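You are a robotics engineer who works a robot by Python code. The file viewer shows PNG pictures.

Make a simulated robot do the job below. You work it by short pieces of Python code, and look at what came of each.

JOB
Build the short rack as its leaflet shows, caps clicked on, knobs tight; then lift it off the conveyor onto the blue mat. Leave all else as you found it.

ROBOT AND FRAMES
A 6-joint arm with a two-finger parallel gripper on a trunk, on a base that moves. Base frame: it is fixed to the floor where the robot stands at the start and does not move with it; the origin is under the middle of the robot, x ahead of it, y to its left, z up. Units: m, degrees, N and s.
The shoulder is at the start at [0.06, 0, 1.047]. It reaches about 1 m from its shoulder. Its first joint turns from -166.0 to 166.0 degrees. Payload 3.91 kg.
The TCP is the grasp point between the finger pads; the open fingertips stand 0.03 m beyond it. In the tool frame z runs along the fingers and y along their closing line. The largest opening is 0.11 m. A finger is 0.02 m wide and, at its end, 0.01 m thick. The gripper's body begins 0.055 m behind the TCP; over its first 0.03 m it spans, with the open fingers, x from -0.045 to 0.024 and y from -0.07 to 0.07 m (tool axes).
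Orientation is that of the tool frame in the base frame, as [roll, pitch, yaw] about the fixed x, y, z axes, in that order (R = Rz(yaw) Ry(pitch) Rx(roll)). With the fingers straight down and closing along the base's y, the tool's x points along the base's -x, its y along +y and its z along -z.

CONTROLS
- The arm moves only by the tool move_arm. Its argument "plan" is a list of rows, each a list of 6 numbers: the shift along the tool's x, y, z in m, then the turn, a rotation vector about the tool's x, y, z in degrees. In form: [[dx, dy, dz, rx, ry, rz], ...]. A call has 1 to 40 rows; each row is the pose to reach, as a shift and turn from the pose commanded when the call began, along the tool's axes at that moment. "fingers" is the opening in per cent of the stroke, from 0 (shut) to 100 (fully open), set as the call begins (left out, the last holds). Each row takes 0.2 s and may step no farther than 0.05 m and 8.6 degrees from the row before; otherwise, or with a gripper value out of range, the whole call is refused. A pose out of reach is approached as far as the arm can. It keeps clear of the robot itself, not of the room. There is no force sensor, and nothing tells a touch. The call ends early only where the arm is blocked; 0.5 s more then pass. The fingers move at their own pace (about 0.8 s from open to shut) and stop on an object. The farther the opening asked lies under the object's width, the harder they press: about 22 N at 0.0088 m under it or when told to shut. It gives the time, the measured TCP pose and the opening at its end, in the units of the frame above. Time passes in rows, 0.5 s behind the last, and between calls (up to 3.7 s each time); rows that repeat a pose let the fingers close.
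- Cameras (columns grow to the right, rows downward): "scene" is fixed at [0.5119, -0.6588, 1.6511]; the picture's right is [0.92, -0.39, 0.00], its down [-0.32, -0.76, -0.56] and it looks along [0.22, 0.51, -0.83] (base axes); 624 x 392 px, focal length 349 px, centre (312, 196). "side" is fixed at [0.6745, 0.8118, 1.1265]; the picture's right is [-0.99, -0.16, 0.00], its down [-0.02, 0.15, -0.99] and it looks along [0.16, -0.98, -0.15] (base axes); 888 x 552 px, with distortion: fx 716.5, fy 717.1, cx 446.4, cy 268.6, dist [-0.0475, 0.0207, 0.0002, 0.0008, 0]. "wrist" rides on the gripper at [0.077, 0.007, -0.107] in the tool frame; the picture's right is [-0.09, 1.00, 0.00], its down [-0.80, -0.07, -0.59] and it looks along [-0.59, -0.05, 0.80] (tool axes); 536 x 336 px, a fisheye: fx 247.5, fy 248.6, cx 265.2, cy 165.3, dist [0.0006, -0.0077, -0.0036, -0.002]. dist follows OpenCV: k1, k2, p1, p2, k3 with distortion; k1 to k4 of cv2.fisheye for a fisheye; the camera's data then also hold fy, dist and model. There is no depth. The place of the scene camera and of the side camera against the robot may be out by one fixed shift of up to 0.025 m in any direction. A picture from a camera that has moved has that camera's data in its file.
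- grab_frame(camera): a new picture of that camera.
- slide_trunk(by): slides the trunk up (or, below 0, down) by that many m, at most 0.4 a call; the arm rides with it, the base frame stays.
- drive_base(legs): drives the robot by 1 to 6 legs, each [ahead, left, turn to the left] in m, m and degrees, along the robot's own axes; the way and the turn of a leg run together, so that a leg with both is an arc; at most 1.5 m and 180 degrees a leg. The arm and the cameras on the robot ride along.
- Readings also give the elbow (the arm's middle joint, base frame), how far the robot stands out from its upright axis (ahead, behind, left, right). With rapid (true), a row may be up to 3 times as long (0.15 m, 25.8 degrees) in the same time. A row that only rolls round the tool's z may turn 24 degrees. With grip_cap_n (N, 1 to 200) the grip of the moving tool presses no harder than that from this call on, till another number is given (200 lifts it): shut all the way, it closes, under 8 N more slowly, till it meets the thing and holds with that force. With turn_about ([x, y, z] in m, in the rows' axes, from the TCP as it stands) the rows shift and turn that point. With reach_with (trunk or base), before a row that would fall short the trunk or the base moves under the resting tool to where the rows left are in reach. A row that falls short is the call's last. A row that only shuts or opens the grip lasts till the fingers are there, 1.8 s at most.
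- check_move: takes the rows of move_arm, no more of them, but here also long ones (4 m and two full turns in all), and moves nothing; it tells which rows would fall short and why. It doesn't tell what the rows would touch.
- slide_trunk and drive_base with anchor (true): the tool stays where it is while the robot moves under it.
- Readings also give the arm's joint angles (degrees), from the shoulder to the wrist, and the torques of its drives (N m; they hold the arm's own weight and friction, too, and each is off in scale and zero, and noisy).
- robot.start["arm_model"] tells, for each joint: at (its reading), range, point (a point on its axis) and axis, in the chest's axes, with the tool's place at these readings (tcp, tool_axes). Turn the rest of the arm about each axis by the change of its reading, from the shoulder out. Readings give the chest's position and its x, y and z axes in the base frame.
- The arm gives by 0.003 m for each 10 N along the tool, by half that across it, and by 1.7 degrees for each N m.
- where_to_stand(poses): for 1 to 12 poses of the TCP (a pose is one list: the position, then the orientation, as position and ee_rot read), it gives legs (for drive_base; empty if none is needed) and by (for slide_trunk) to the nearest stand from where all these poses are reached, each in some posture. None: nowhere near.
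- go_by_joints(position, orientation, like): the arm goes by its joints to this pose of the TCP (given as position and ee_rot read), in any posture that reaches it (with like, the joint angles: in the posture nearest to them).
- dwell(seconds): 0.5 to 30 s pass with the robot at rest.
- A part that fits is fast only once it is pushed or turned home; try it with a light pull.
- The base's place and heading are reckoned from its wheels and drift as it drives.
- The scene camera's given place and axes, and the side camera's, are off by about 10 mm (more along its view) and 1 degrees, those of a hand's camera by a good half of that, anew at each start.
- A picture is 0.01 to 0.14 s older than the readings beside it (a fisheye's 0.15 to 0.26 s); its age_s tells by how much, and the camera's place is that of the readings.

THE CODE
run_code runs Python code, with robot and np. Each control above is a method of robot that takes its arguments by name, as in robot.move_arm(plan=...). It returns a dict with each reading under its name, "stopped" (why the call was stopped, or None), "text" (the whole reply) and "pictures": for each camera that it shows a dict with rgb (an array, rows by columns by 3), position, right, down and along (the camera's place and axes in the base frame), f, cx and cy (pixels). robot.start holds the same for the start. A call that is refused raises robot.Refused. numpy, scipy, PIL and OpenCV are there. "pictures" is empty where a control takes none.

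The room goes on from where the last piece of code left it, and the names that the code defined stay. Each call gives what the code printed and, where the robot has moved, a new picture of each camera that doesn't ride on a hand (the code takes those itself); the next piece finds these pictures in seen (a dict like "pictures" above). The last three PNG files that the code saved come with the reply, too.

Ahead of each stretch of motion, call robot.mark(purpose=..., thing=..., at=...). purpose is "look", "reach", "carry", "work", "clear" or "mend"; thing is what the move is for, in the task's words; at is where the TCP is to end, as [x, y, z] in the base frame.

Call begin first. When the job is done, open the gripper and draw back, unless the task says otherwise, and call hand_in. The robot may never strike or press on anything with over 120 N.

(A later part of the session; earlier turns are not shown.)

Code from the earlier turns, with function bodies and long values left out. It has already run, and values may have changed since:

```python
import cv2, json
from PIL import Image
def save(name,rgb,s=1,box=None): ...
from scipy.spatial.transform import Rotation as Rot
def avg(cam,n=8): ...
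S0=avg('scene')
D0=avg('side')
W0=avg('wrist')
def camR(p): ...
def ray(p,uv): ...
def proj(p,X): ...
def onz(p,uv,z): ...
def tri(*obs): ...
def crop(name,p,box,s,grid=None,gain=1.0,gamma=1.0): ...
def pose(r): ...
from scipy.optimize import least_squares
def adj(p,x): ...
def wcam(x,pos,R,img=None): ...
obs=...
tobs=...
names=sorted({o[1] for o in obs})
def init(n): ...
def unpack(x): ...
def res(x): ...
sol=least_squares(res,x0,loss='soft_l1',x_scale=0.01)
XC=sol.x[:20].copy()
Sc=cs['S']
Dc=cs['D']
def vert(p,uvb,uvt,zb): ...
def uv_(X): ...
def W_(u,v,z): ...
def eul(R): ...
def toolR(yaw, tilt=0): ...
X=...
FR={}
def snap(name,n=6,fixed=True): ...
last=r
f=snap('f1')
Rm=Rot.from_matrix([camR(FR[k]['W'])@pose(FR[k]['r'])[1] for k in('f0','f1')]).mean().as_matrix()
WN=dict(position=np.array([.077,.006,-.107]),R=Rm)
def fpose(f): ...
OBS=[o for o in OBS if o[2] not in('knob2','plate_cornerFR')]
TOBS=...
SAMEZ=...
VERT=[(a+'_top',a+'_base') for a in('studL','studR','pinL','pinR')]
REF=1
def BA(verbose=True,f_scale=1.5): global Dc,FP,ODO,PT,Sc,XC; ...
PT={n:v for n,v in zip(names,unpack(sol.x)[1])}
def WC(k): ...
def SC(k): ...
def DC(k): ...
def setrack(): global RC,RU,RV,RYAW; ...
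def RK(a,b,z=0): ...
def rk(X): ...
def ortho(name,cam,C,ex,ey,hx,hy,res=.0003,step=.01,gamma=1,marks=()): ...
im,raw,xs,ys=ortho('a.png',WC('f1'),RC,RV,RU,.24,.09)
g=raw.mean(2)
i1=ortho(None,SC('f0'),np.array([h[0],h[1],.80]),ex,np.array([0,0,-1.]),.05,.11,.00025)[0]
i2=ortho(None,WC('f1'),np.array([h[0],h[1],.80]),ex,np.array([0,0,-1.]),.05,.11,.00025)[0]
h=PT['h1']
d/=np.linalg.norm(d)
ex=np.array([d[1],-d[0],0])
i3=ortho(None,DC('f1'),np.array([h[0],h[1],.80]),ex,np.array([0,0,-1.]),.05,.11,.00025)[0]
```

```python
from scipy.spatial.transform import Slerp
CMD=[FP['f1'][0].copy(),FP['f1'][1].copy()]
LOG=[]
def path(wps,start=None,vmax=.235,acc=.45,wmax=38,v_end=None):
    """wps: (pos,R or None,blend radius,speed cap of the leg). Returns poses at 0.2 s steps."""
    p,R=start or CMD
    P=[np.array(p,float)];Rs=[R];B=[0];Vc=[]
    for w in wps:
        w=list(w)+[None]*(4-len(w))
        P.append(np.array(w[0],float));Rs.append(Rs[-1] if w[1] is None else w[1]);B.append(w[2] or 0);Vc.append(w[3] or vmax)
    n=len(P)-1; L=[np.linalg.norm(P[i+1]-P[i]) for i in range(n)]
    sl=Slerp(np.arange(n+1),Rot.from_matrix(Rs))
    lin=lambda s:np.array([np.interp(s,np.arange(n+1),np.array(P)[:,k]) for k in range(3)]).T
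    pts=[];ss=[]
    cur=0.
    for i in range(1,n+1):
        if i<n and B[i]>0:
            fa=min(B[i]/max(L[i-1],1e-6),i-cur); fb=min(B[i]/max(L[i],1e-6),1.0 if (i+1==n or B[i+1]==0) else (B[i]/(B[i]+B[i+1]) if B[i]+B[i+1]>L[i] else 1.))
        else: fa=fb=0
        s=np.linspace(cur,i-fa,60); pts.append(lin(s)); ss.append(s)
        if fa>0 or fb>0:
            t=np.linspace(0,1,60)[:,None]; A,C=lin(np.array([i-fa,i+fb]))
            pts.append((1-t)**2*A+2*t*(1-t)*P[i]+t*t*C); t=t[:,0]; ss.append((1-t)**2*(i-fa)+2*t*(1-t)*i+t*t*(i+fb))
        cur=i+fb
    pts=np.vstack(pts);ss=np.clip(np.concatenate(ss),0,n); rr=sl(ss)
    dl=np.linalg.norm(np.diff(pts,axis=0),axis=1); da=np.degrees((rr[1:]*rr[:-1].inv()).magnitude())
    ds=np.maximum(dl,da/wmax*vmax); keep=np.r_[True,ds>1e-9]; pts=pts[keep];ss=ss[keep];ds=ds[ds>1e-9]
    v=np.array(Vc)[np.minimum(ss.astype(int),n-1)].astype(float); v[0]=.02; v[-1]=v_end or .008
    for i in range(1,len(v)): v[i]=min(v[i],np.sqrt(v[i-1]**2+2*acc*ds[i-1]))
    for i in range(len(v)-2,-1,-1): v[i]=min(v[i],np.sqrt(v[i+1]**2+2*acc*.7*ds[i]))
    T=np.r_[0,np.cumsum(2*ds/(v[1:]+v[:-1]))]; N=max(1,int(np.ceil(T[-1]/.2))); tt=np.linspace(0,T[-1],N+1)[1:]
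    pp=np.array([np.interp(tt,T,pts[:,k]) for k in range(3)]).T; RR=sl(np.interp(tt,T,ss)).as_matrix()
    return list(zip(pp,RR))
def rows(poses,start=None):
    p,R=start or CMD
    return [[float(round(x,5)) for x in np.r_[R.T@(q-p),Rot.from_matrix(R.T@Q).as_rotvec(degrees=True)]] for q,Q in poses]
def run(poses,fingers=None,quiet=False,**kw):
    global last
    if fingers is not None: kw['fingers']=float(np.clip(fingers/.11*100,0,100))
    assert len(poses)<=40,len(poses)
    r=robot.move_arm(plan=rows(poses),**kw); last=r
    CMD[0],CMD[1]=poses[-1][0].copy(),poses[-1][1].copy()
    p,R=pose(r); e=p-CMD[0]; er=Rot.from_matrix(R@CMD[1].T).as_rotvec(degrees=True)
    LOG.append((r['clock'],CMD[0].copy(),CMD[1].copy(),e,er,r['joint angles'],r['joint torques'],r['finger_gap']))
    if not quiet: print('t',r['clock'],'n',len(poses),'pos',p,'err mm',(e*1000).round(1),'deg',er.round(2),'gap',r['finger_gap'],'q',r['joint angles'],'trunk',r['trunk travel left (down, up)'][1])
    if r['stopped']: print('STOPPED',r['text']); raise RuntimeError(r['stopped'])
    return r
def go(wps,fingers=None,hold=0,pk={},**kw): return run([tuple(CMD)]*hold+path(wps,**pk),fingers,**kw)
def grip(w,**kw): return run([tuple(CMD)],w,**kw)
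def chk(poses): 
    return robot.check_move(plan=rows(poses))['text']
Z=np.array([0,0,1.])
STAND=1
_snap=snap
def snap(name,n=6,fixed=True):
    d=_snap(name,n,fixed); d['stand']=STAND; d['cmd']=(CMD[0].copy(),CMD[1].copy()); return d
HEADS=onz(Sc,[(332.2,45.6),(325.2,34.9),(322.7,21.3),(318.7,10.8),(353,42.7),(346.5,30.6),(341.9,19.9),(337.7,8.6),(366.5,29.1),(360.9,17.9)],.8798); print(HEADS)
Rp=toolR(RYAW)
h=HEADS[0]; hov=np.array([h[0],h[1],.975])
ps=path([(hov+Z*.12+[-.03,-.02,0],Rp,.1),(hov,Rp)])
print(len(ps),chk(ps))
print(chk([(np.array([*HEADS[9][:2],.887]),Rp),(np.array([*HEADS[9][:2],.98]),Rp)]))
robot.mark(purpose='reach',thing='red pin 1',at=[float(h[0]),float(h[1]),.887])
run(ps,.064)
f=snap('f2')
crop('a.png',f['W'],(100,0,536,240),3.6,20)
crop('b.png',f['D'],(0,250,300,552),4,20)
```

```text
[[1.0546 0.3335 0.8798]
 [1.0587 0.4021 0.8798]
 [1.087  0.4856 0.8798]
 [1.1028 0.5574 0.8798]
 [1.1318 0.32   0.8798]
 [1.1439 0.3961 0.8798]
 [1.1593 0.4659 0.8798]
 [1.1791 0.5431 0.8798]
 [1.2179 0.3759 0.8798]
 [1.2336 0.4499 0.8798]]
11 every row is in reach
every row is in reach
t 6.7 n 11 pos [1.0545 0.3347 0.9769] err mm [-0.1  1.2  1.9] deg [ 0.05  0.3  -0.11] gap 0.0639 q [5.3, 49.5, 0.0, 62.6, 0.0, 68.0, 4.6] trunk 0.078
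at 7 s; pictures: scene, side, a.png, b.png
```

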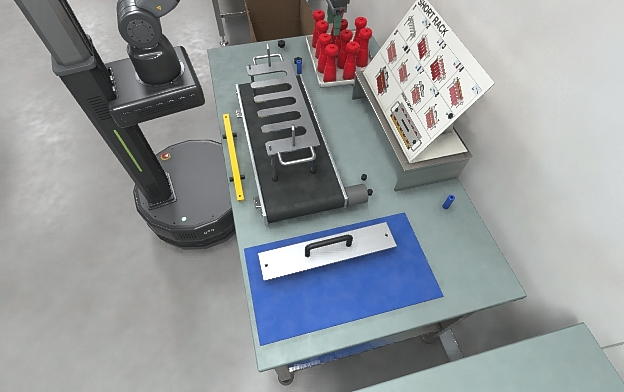

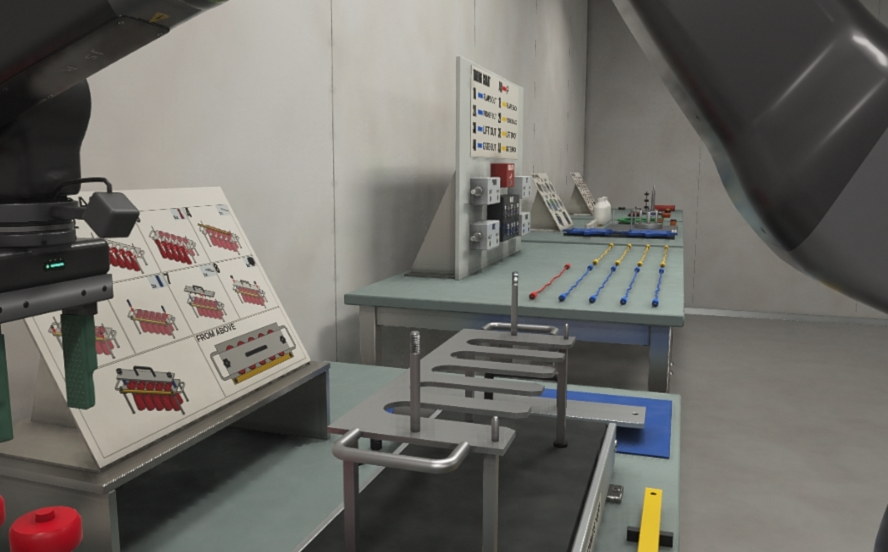

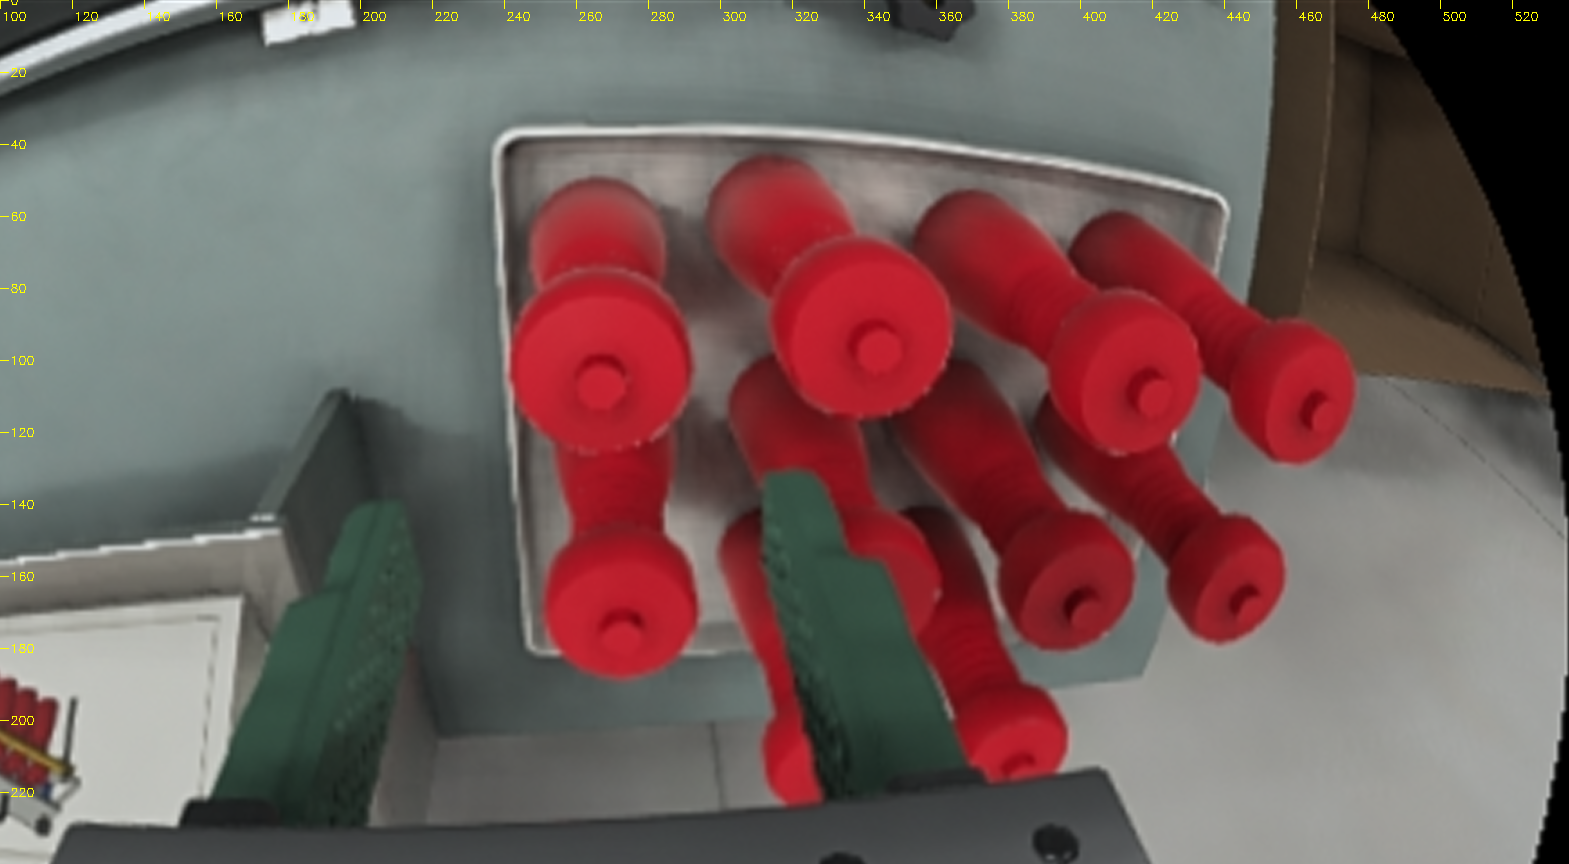

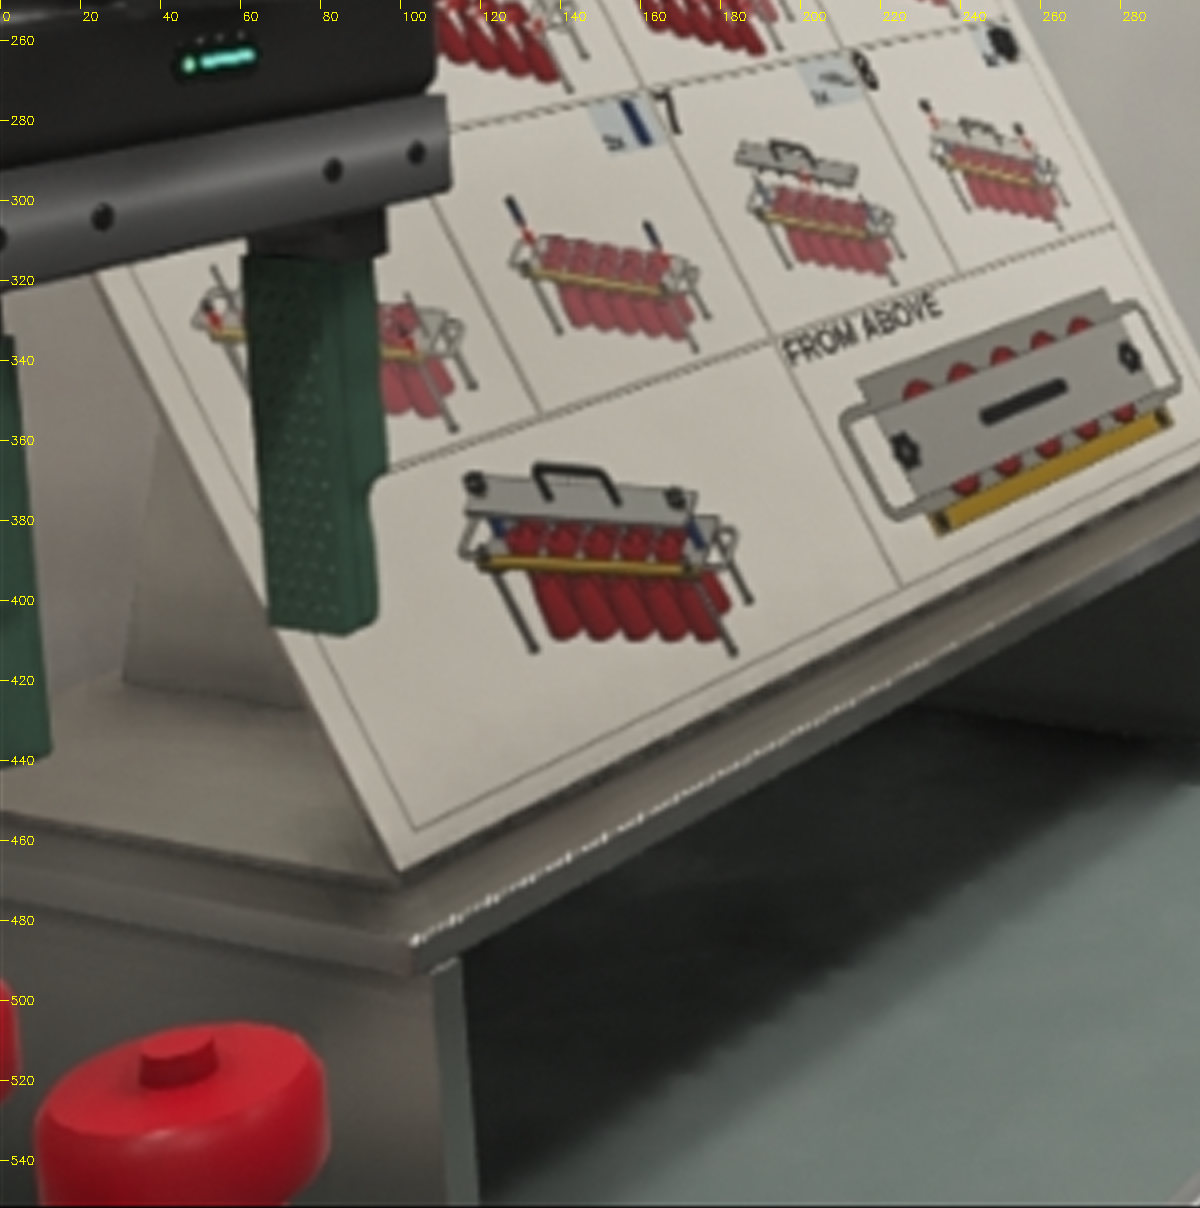

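```python
huv=[(332.2,45.6),(325.2,34.9),(322.7,21.3),(318.7,10.8),(353,42.7),(346.5,30.6),(341.9,19.9),(337.7,8.6),(366.5,29.1),(360.9,17.9)]
OBS+=[('W','f2',k,uv) for k,uv in dict(h1=(267.2,106.8),h2=(344.4,97.5),h3=(420.2,110.4),h4=(467,115.3),h5=(272.8,176.8),h7=(401.3,171),h8=(446.9,168.7)).items()]
OBS+=[('S','f0','h%d'%i,huv[i-1]) for i in(2,7,8)]
SAMEZ+=[('h1','h2'),('h1','h7'),('h1','h8')]
TOBS+=[('D','f2',(-.01,-.032,.03),(67,406.3)),('D','f2',(.01,-.032,.03),(86,408.8)),('W','f2',(.01,-.032,.03),(212.3,139.3)),('W','f2',(.01,.032,.03),(311.7,131.3)),('W','f2',(-.01,-.032,.03),(217.5,164)),('W','f2',(-.01,.032,.03),(311.8,156.5))]
OBS=[o for o in OBS if not(o[0]=='D' and o[2]=='h1')]+[('D','f0','h1',(44,511.5))]
BA(); setrack(); print(RC,RYAW)
print(fpose(FR['f2'])[0]-CMD[0],FP['f2'][0]-CMD[0],Rot.from_matrix(FP['f2'][1]@CMD[1].T).as_rotvec(degrees=True))
p,R=pose(last); print(R.T@(f['W']['position']-p),Rot.from_matrix((camR(f['W'])@R).T@WN['R']).as_rotvec(degrees=True))
c=np.array([1.14,.44,PT['h1'][2]])
ortho('a.png',WC('f2'),c,RV,RU,.17,.14,.00025,marks=[((PT[k]-c)@RV,(PT[k]-c)@RU,.0065) for k in PT if k[0]=='h']);
```

```text
cost 40.75969339002721 XC [ 0.0079 -0.0173 -0.0042 -0.0232 -0.0063 -0.0125  0.0077 -0.0325  0.0051
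 -0.0113  0.003  -0.002   0.0105  0.0027  0.0009 -0.0017 -0.0082 -0.0039
 -0.0002 -0.    ] sdW [0.0005 0.0004 0.0011 0.0019 0.0026 0.0027] odo {0: array([ 0.0037, -0.0003, -0.0026])}
f0 [ 0.     -0.     -0.0001 -0.0003  0.0017 -0.0001]
f1 [ 0.0004  0.0013  0.      0.0005 -0.0031  0.0004]
f2 [-0.0005 -0.0011  0.0001 -0.0007  0.0004  0.0003]
barhole_L [0.6173 0.2799 0.7454] [1.8 2.6 1.8] [('W0', [-0.1, -0.0]), ('S', [0.0, -0.1])]
barhole_R [ 0.5624 -0.0615  0.7454] [1.6 2.3 1.7] [('S', [-0.1, 0.2]), ('D', [-0.2, -0.1]), ('W0', [0.2, -0.3])]
footFR [ 0.6747 -0.0776  0.793 ] [1.4 2.4 1.6] [('S', [-0.0, 0.0]), ('D', [-0.0, -0.0])]
h1 [1.0563 0.3367 0.877 ] [1.  1.1 1.3] [('W1', [0.4, 1.1]), ('S', [-0.3, 0.2]), ('W2', [0.0, 0.2]), ('D', [0.3, 0.2])]
h2 [1.0625 0.4076 0.877 ] [1.1 1.3 1.4] [('W2', [-0.0, -0.0]), ('S', [0.0, -0.1])]
h3 [1.0903 0.4907 0.8769] [1.3 1.6 1.4] [('W1', [0.5, 0.6]), ('S', [-0.0, 0.1]), ('W2', [-0.2, -0.1])]
h4 [1.1071 0.564  0.877 ] [1.5 1.9 1.4] [('W1', [0.2, -0.1]), ('S', [0.1, -0.1]), ('W2', [-0.1, 0.0])]
h5 [1.1356 0.3232 0.877 ] [1.3 1.3 1.4] [('W1', [0.0, 0.4]), ('S', [0.0, 0.2]), ('W2', [0.0, -0.1])]
h7 [1.1667 0.473  0.877 ] [1.7 1.6 1.4] [('W2', [-0.0, -0.2]), ('S', [0.5, -0.4])]
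h8 [1.183  0.5471 0.877 ] [1.8 2.1 1.4] [('W2', [0.1, 0.0]), ('S', [0.1, 0.3])]
knob1 [0.9611 0.6226 0.7435] [4.2 8.3 7.8] [('W1', [0.0, -0.1]), ('S', [0.2, -0.1])]
mat_c [ 0.5201 -0.2253  0.726 ] [1.9 2.7 1.8] [('S', [-0.0, 0.1]), ('D', [-0.0, -0.1]), ('W0', [0.2, 0.0])]
mat_c2 [ 0.478  -0.4881  0.7262] [2.5 3.4 1.8] [('S', [0.2, -0.2]), ('D', [0.2, 0.3]), ('W0', [-0.3, 0.0])]
mat_c3 [ 1.0077 -0.3038  0.726 ] [2.5 2.6 1.8] [('S', [-0.0, -0.1]), ('W1', [-0.1, 0.0])]
mat_c4 [ 0.9645 -0.5669  0.726 ] [3.  3.4 1.8] [('S', [-0.1, 0.0]), ('W1', [-0.0, 0.1])]
pinL_base [0.7267 0.2622 0.9281] [0.9 1.3 1.2] [('S', [-0.1, 0.3]), ('D', [-0.1, -0.1]), ('W1', [0.4, -0.1])]
pinL_top [0.7268 0.2624 0.947 ] [0.9 1.3 1.2] [('S', [-0.5, -0.0]), ('D', [-0.1, 0.0]), ('W1', [-0.4, -0.1])]
pinR_base [ 0.6717 -0.0783  0.9283] [1.3 1.8 1.3] [('S', [-0.1, -0.2]), ('D', [-0.3, 0.3]), ('W1', [0.0, -0.3])]
pinR_top [ 0.6718 -0.0781  0.9469] [1.3 1.8 1.2] [('S', [-0.2, 0.3]), ('D', [-0.4, -0.1]), ('W1', [-0.5, -0.4])]
pl_c1 [ 0.5513 -0.2691  0.7586] [2.  2.7 1.7] [('S', [0.2, 0.1]), ('W0', [0.2, 0.5]), ('D', [0.4, -0.1])]
pl_c2 [ 0.5398 -0.3475  0.7588] [2.1 2.9 1.7] [('S', [0.3, -0.0]), ('W0', [0.0, -0.1]), ('D', [0.1, 0.0])]
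plate_cornerBR [ 0.8014 -0.1131  0.9279] [1.4 2.1 1.3] [('S', [0.3, 0.3]), ('D', [0.3, -0.3]), ('W1', [0.6, 0.1])]
plate_cornerFL [0.7192 0.2783 0.928 ] [1.  1.3 1.2] [('W1', [-0.0, -0.3]), ('D', [-0.1, 0.0])]
platehole [ 0.5602 -0.3111  0.7588] [2.  2.8 1.7] [('S', [-0.3, -0.1]), ('D', [-0.2, 0.2]), ('W0', [-0.2, -0.1])]
platehole2 [ 0.9025 -0.3598  0.7588] [2.3 2.6 1.7] [('W0', [0.2, -0.2]), ('S', [0.0, -0.1]), ('W1', [-0.3, 0.2])]
sleeveL_top [0.9618 0.4283 0.7797] [2.8 3.5 4.7] [('W1', [-0.0, -0.1]), ('S', [0.2, -0.1])]
studL_base [0.7903 0.252  0.9279] [0.8 1.2 1.2] [('S', [-0.1, 0.1]), ('D', [0.2, -0.4]), ('W0', [-0.9, -0.4]), ('W1', [0.1, 0.3])]
studL_top [0.7903 0.2518 1.0067] [0.8 1.2 1.2] [('S', [-0.0, -0.1]), ('D', [0.3, 0.5]), ('W0', [0.1, 0.3]), ('W1', [0.2, 0.4])]
studR_base [ 0.7353 -0.0886  0.928 ] [1.3 1.8 1.2] [('S', [-0.3, -0.1]), ('D', [-0.1, 0.1]), ('W1', [0.0, -0.1])]
studR_top [ 0.7353 -0.0885  1.0064] [1.3 1.8 1.2] [('S', [-0.1, -0.5]), ('D', [0.1, 0.2]), ('W1', [-0.5, 0.4])]
table_FL [0.6587 0.727  0.7228] [2.6 5.  2.1] [('S', [-0.0, -0.2]), ('W0', [-0.2, -0.1])]
table_c [ 0.4562 -0.537   0.7228] [2.7 3.6 2. ] [('S', [-0.1, 0.2]), ('W0', [0.3, -0.4]), ('D', [-0.4, -0.2])]
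W f0 (0.01, -0.055, 0.03) [ 0.2 -0.5]
W f0 (-0.01, -0.055, 0.03) [0.5 0.7]
W f0 (0.01, 0.055, 0.03) [-0.1 -0.1]
W f0 (-0.01, 0.055, 0.03) [-0.3  0.9]
D f0 (-0.01, -0.055, 0.03) [1.  0.1]
D f0 (0.01, -0.055, 0.03) [ 0.5 -0. ]
D f0 (-0.01, 0.06, 0.03) [-0.1  0.1]
D f0 (0.01, 0.06, 0.03) [-0.5  0.1]
S f0 (-0.01, -0.065, 0.03) [ 0.9 -0.3]
S f0 (0.01, -0.065, 0.03) [-0.4  0.2]
D f1 (-0.01, -0.055, 0.03) [ 0.2 -0.5]
D f1 (0.01, -0.055, 0.03) [-1.2 -0.2]
D f1 (-0.01, 0.063, 0.03) [ 0.2 -0.4]
D f1 (0.01, 0.059, 0.03) [ 0.1 -0.3]
D f2 (-0.01, -0.032, 0.03) [-0.5  0. ]
D f2 (0.01, -0.032, 0.03) [0.3 0.4]
W f2 (0.01, -0.032, 0.03) [-0.2 -0.8]
W f2 (0.01, 0.032, 0.03) [-0.1 -0.5]
W f2 (-0.01, -0.032, 0.03) [ 0.5 -0.7]
W f2 (-0.01, 0.032, 0.03) [-0.8  0.1]
[0.7628 0.0817 0.928 ] -9.17045739564023
[0.0002 0.0011 0.0015] [-0.0003  0.      0.0017] [ 0.0432  0.289  -0.0583]
[ 0.0765  0.0056 -0.1062] [-0.0802 -0.0478 -0.0753]
at 7 s; pictures: a.png
```

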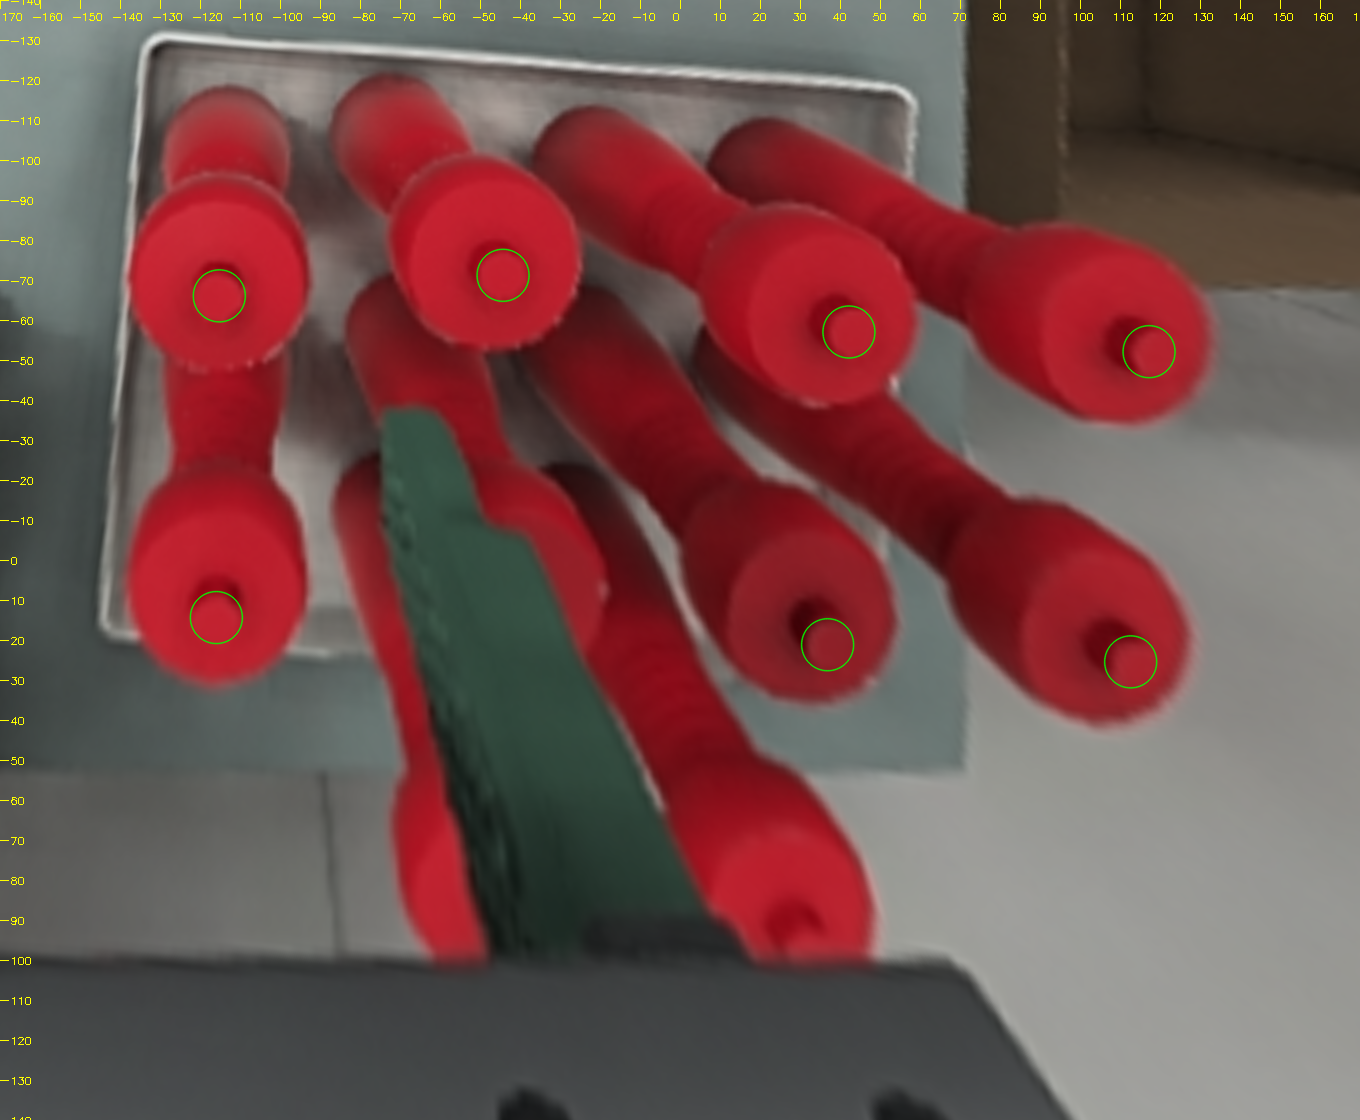

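```python
HEADS=onz(Sc,huv,PT['h1'][2])
for i in range(10):
    if 'h%d'%(i+1) in PT: HEADS[i]=PT['h%d'%(i+1)]
ZG=.884
h=HEADS[0]
go([([h[0],h[1],ZG],Rp)])
f=snap('f3o')
grip(0)
f=snap('f3')
a=crop(None,FR['f3o']['W'],(180,60,360,240),4,20); b=crop(None,f['W'],(180,60,360,240),4,20)
Image.fromarray(np.hstack([a,b])).save('a.png')
crop('b.png',f['D'],(0,400,160,552),5,20)
```

```text
t 8.2 n 5 pos [1.0562 0.338  0.8889] err mm [-0.1  1.3  4.9] deg [ 0.06  0.39 -0.11] gap 0.0639 q [5.1, 56.4, 0.0, 65.5, 0.0, 58.3, 4.8] trunk 0.078
t 9.5 n 1 pos [1.0564 0.3382 0.8887] err mm [0.1 1.5 4.7] deg [-0.05  0.31 -0.11] gap 0.0469 q [5.1, 56.4, 0.0, 65.5, -0.1, 58.2, 4.9] trunk 0.078
at 10 s; pictures: scene, side, a.png, b.png
```

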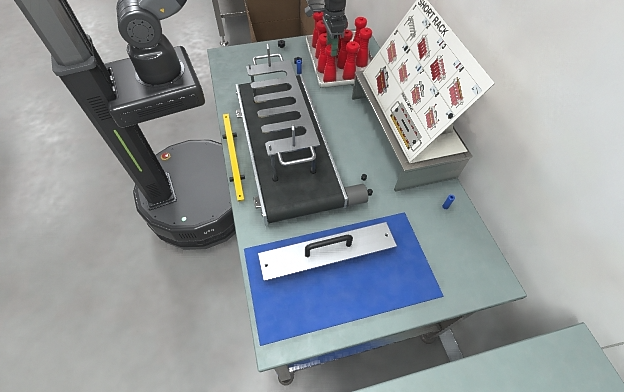

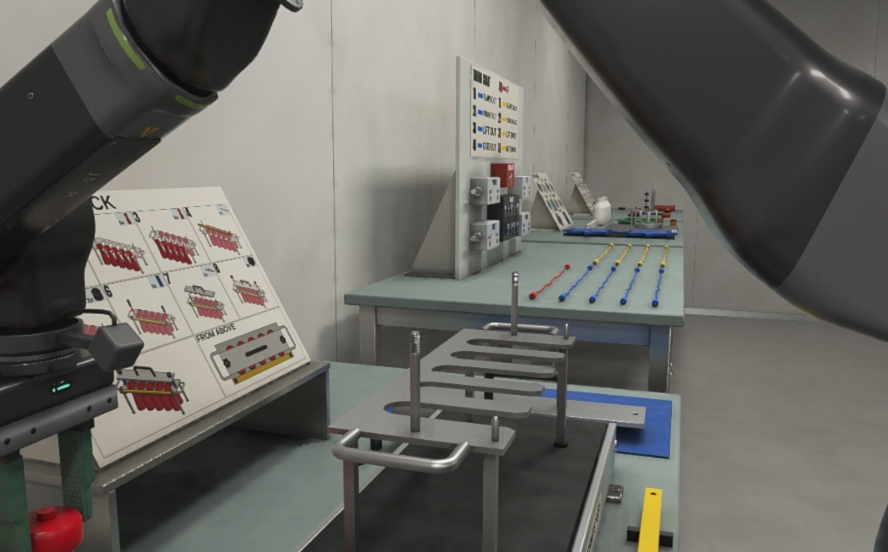

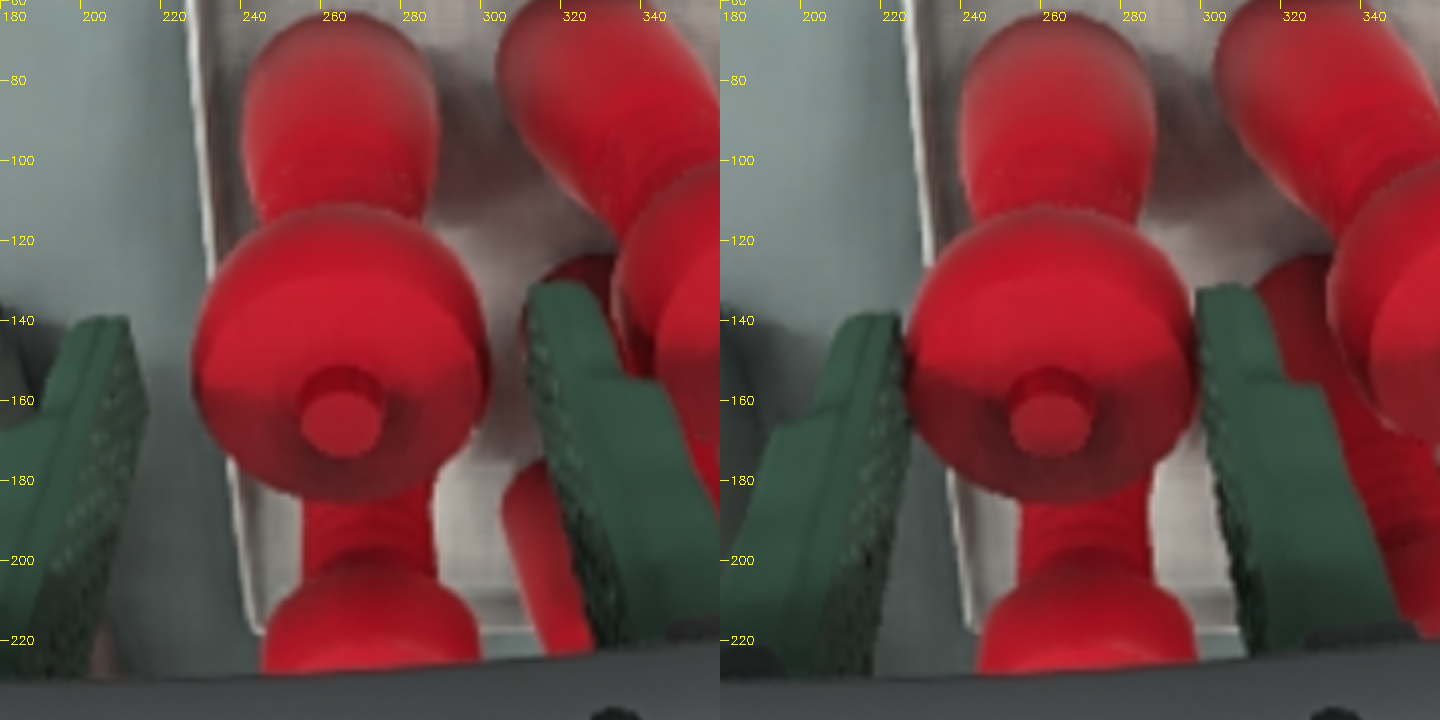

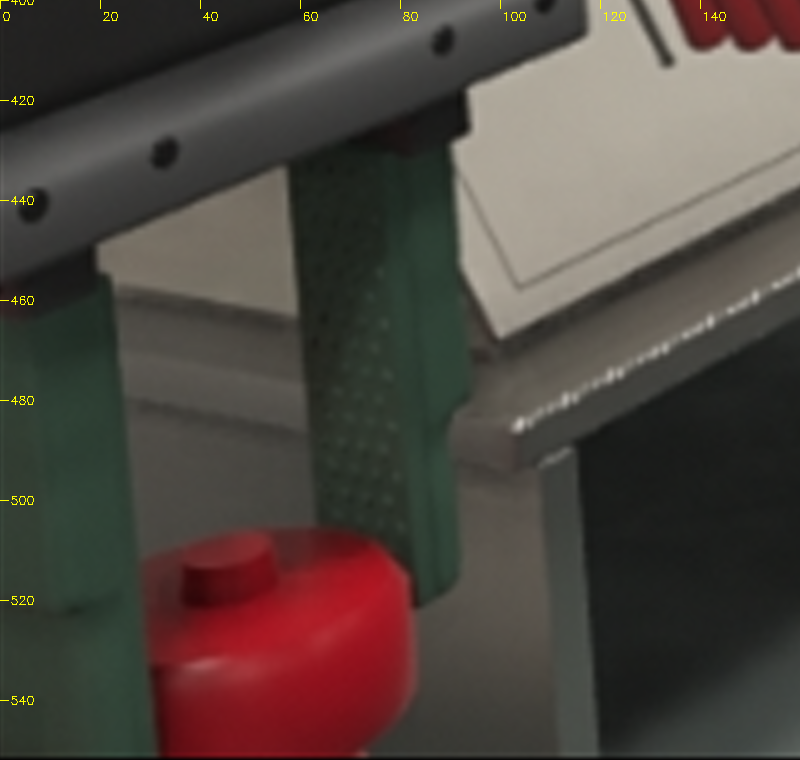

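```python
for nm_,ps_ in(('read',fpose(FR['f3o'])),('cmd',CMD)):
    c=wcam(XC[12:18],*ps_); print(nm_,ps_[0],proj(c,PT['h1']),proj(Dc,ps_[0]+ps_[1]@np.array([.01,-.0235,.03])))
AM=robot.start['arm_model']
def FK(q,r=None):
    T=np.eye(4)
    for a0,pt,ax,a in zip(AM['at'],AM['point'],AM['axis'],q):
        ax=np.array(ax,float)
        if not ax.any(): continue
        R=Rot.from_rotvec(ax/np.linalg.norm(ax)*np.radians(a-a0)).as_matrix(); M=np.eye(4); M[:3,:3]=R; M[:3,3]=np.array(pt)-R@pt; T=T@M
    p=T[:3,:3]@AM['tcp']+T[:3,3]; R=T[:3,:3]@np.array(AM['tool_axes']).T
    if r is not None:
        C=np.array(r['chest axes']).T; p=C@p+r['chest position']; R=C@R
    return p,R
for k in('f1','f2','f3o','f3'):
    r=FR[k]['r']; print(k,FK(r['joint angles'])[0],FK(r['joint angles'],r)[0],r['position'],fpose(FR[k])[0],r['chest position'],r['chest axes'][0],r['robot x, y, heading'],r['joint torques'])
```

```text
read [1.0558 0.3368 0.8883] [[262.6292 165.6046]] [[ 81.8833 523.0363]]
cmd [1.0563 0.3367 0.884 ] [[262.5122 169.2133]] [[ 81.5435 528.1163]]
f1 [ 0.4057 -0.2831  0.0868] [0.8013 0.1696 1.1319] [0.8022, 0.1683, 1.1325] [0.8025 0.168  1.1326] [0.3928, 0.4487, 1.0456] [0.9999, 0.0101, -0.0004] [0.3926, 0.4538, 0.7] [-2.13, -21.33, -0.48, -10.05, -1.21, 0.1, 0.11]
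f2 [ 0.6596 -0.1203 -0.0689] [1.0537 0.3362 0.9769] [1.0545, 0.3347, 0.9769] [1.0548 0.3346 0.9765] [0.393, 0.4498, 1.0469] [0.9999, 0.0101, -0.0016] [0.3927, 0.4538, 0.7] [-2.21, -36.43, -0.47, -8.84, -1.27, 0.09, 0.19]
f3o [ 0.6602 -0.1183 -0.1575] [1.0541 0.3382 0.8882] [1.0562, 0.338, 0.8889] [1.0558 0.3368 0.8883] [0.3931, 0.4498, 1.0469] [0.9999, 0.0101, -0.0018] [0.3927, 0.4538, 0.7] [-1.71, -37.97, -0.5, -7.77, -1.25, -0.07, 0.12]
f3 [ 0.6606 -0.1186 -0.1574] [1.0545 0.3378 0.8883] [1.0564, 0.3382, 0.8887] [1.056  0.3371 0.8881] [0.3931, 0.4497, 1.0469] [0.9999, 0.0101, -0.0018] [0.3927, 0.4538, 0.7] [-1.86, -38.57, -0.53, -7.79, -1.15, 0.14, 0.13]
at 10 s; pictures: none, as the robot has not moved
```

```python
SL=[-.1236,-.0618,0,.0618,.1236]
placed=[]; left=list(range(1,10))
def cylcyl(c,r,z0,z1,c2,r2,a0,a1):
    dh=np.hypot(c[0]-c2[0],c[1]-c2[1])-r-r2; dv=max(z0-a1,a0-z1)
    return np.hypot(max(dh,0),max(dv,0)) if (dh>0 or dv>0) else max(dh,dv)
def clear_pin(poses,below=.163,held=True):
    P=np.array([CMD[0]]+[p for p,_ in poses]); t=np.linspace(0,len(P)-1,len(P)*6); P=np.array([np.interp(t,np.arange(len(P)),P[:,k]) for k in range(3)]).T
    ob={'tray%d'%i:(HEADS[i],.025,.72,.878) for i in left}
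    ob.update({'hung%d'%i:(RK(*x),.025,.80,.965) for i,x in enumerate(placed)})
    ob.update({k:(PT[k+'_top'],.005,.92,PT[k+'_top'][2]) for k in('studL','studR','pinL','pinR')})
    out={}
    for k,o in ob.items(): out[k]=min(cylcyl(p,.026 if held else .045,p[2]-below,p[2],*o) for p in P)
    dd=[]
    for p in P:
        a,b,z=rk(p); dh=np.hypot(max(a-.069,-.074-a,0),max(abs(b)-.23,0))-.026; dv=z-below
        dd.append(np.hypot(max(dh,0),max(dv,0)) if (dh>0 or dv>0) else max(dh,dv))
    out['plate']=min(dd)
    return sorted([(round(float(v),4),k) for k,v in out.items()])[:4]
Rb=toolR(RYAW-60)
h=CMD[0].copy(); pre=RK(-.12,SL[0],0); pre[2]=.982
ps=path([([h[0]-.01,h[1],1.16],Rp,.14),([pre[0]-.012,pre[1],1.16],Rb,.075),(pre,Rb)])
print(len(ps),clear_pin(ps),chk(ps))
robot.mark(purpose='carry',thing='red pin 1',at=RK(.028,SL[0],.04).tolist())
run(ps)
f=snap('f4')
crop('a.png',f['W'],(60,0,500,240),3.5,20)
crop('b.png',f['D'],(480,220,700,480),5,20)
print(fpose(f)[0],last['joint torques'])
```

```text
24 [(0.02, 'plate'), (0.0201, 'tray1'), (0.0294, 'tray4'), (0.043, 'pinR')] every row is in reach
t 15.2 n 24 pos [ 0.6241 -0.0191  0.9824] err mm [-0.5  2.1  0.4] deg [-0.04  0.09  0.07] gap 0.0469 q [62.9, 36.5, 0.0, 85.6, -0.1, 57.9, 6.8] trunk 0.078
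[ 0.6244 -0.0199  0.9832] [-2.05, -28.49, -0.61, -8.24, -1.3, 0.11, 0.15]
at 15 s; pictures: scene, side, a.png, b.png
```

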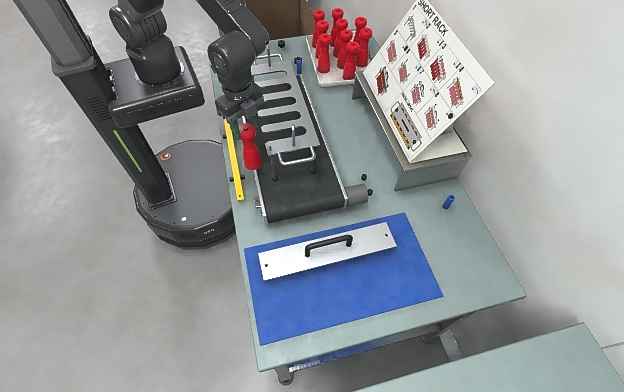

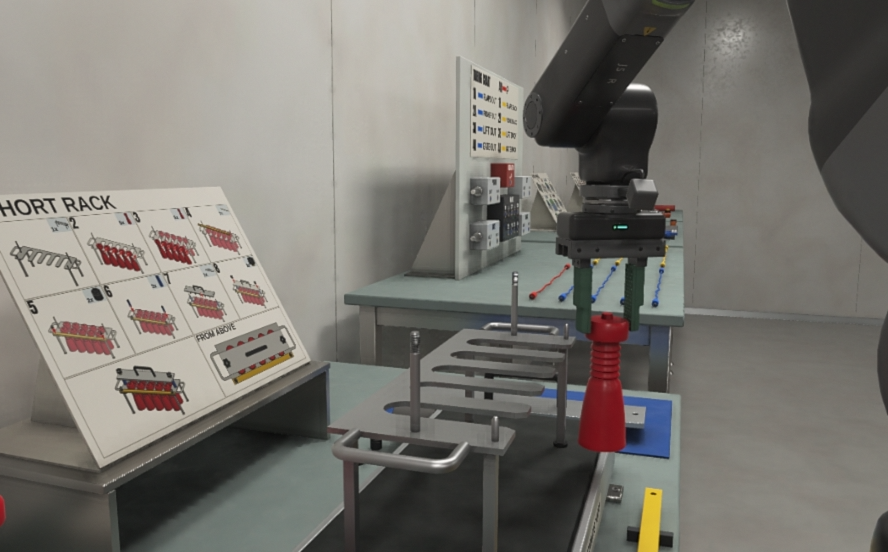

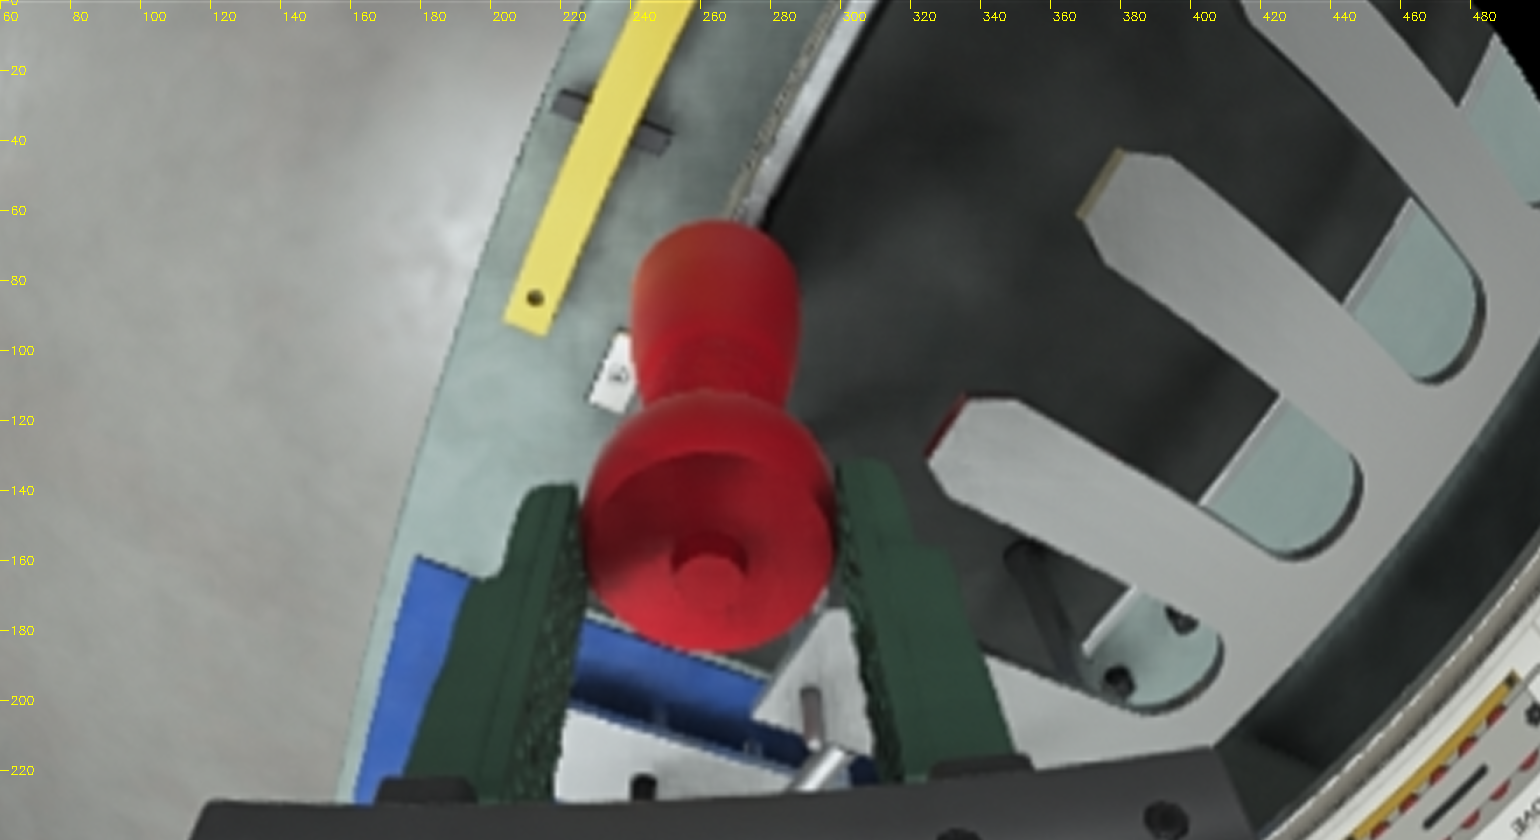

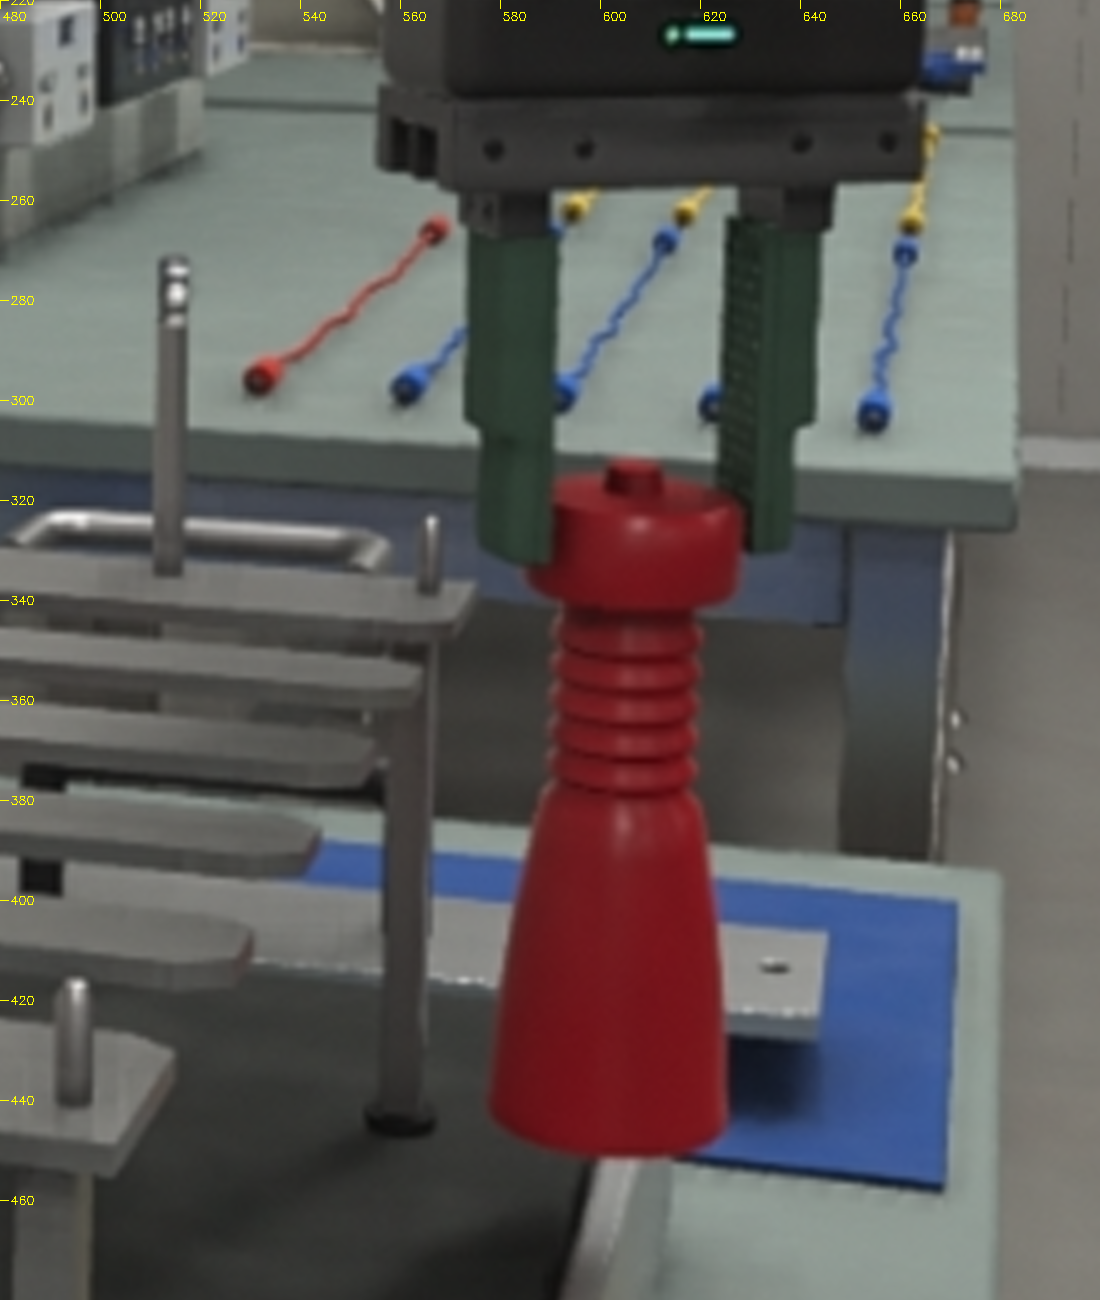

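```python
OBS+=[('W','f4',k,uv) for k,uv in dict(barhole_R=(212.9,85.1),mat_c=(178.6,158.2),pinR_base=(291.3,198.3),plate_cornerFR=(274.3,205.3)).items()]+[('W','f1','plate_cornerFR',(74.3,14.6))]
OBS+=[('D','f0','plate_cornerFR',(575,336.3))]
SAMEZ+=[('plate_cornerFR','studR_base')]
TOBS+=[('D','f4',(-.01,-.0235,.03),(623.4,329)),('W','f4',(.01,-.0235,.03),(225,138.3)),('W','f4',(.01,.0235,.03),(298.8,131.8))][1:]
OBS+=[('W','f3o','h1',(265.3,166.2))]
BA(False); setrack(); print(RC,RYAW)
for k in('f1','f2','f3o','f4'):
    f=FR[k]; Rc=Rot.from_matrix(camR(f['W']).T@WN['R']).as_matrix(); pc=f['W']['position']-Rc@WN['position']
    print(k,'read',(np.array(f['r']['position'])-FP[k][0])*1e3,'cam',(pc-FP[k][0])*1e3,'cmd',(f.get('cmd',FP[k])[0]-FP[k][0])*1e3,'fk',(FK(f['r']['joint angles'],f['r'])[0]-FP[k][0])*1e3)
p,R=FP['f4']; print('tcp in rack',rk(p))
c=WC('f4'); nub=onz(c,(262.4,167),p[2]-.0115)[0]; print('nub',rk(nub),R.T@(nub-p))
ortho('a.png',c,RK(-.03,-.08,0),RV,RU,.13,.1,.0002,marks=[(b+.08+s*.017,a+.03) for b in SL for s in(-1,1) for a in(-.06,-.03,0,.028)]+[(rk(p)[1]+.08,rk(p)[0]+.03,.016)])
d=p-Dc['position']; d[2]=0; d/=np.linalg.norm(d); ex=np.array([d[1],-d[0],0])
im,raw,xs,ys=ortho('b.png',DC('f4'),p+[0,0,-.08],ex,-Z,.06,.1,.0002)
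red=raw[...,0]-(raw[...,1]+raw[...,2])/2
for zz in np.arange(-.065,.085,.005):
    row=red[np.argmin(abs(ys-zz))]; i=np.where(row>35)[0]
    i=i[abs(xs[i])<.03]
    if len(i): print(round(-.08-zz,3),round((xs[i[-1]]-xs[i[0]])*1e3,1),round((xs[i[-1]]+xs[i[0]])*500,1))
```

```text
cost 48.15999361122482 XC [ 0.0048 -0.023  -0.0007 -0.0234 -0.0068 -0.0127  0.0061 -0.0292  0.0058
 -0.011   0.0023 -0.0021  0.0109  0.0026  0.0005 -0.0018 -0.0086 -0.0042
 -0.0002  0.    ] sdW [0.0005 0.0004 0.0011 0.0017 0.0023 0.0023] odo {0: array([ 0.0003, -0.0036, -0.0032])}
f0 [ 0.     -0.     -0.0002 -0.      0.0015 -0.    ]
f1 [-0.0004  0.0007  0.0004  0.0003 -0.0022  0.0001]
f2 [-0.     -0.0006 -0.0001 -0.0008  0.0003  0.0003]
f3o [-0.0005 -0.0007 -0.0001 -0.      0.     -0.    ]
f4 [ 0.0012  0.0008 -0.      0.0001  0.0001  0.0005]
[0.7617 0.0805 0.9271] -9.184470352757693
f1 read [ 0.1164 -0.3708 -0.5502] cam [ 0.7764 -0.9333 -0.3274] cmd [0. 0. 0.] fk [-0.764   0.9272 -1.1408]
f2 read [-0.2617  0.7624  0.4574] cam [ 0.3077  0.4903 -0.2887] cmd [-0.1862 -0.4844 -1.4426] fk [-1.0976  2.2535  0.4982]
f3o read [0.8727 1.8507 0.7213] cam [ 0.0308 -0.4779 -0.4967] cmd [ 0.9934  0.5771 -4.1787] fk [-1.1935  2.0898  0.028 ]
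f4 read [-1.4737 -0.0492 -0.7806] cam [-0.8877 -1.5806  0.8643] cmd [-0.9588 -2.1334 -1.1806] fk [-1.7731  1.059   0.1508]
tcp in rack [-0.1185 -0.12    0.0561]
nub [-0.1179 -0.1216  0.0446] [-0.0018 -0.0003  0.0115]
-0.015 32.8 -1.2
-0.02 40.6 2.5
-0.025 40.4 3.4
-0.03 40.0 3.0
-0.035 41.8 1.7
-0.04 40.4 -0.0
-0.045 27.8 -0.5
-0.05 32.0 -0.4
-0.055 31.6 -0.6
-0.06 31.0 -0.7
-0.065 32.6 -0.7
-0.07 31.2 -0.4
-0.075 31.0 -0.5
-0.08 32.8 -0.4
-0.085 31.6 -0.4
-0.09 36.8 -0.6
-0.095 38.8 -0.6
-0.1 40.0 -0.6
-0.105 41.0 -0.7
-0.11 42.6 -0.7
-0.115 44.6 -0.9
-0.12 46.4 -0.8
-0.125 47.8 -0.7
-0.13 48.8 -0.8
-0.135 49.6 -1.0
-0.14 50.6 -1.1
-0.145 51.6 -1.0
-0.15 52.0 -1.0
-0.155 52.8 -1.2
-0.16 53.2 -1.2
-0.165 50.8 -1.6
at 15 s; pictures: a.png, b.png
```

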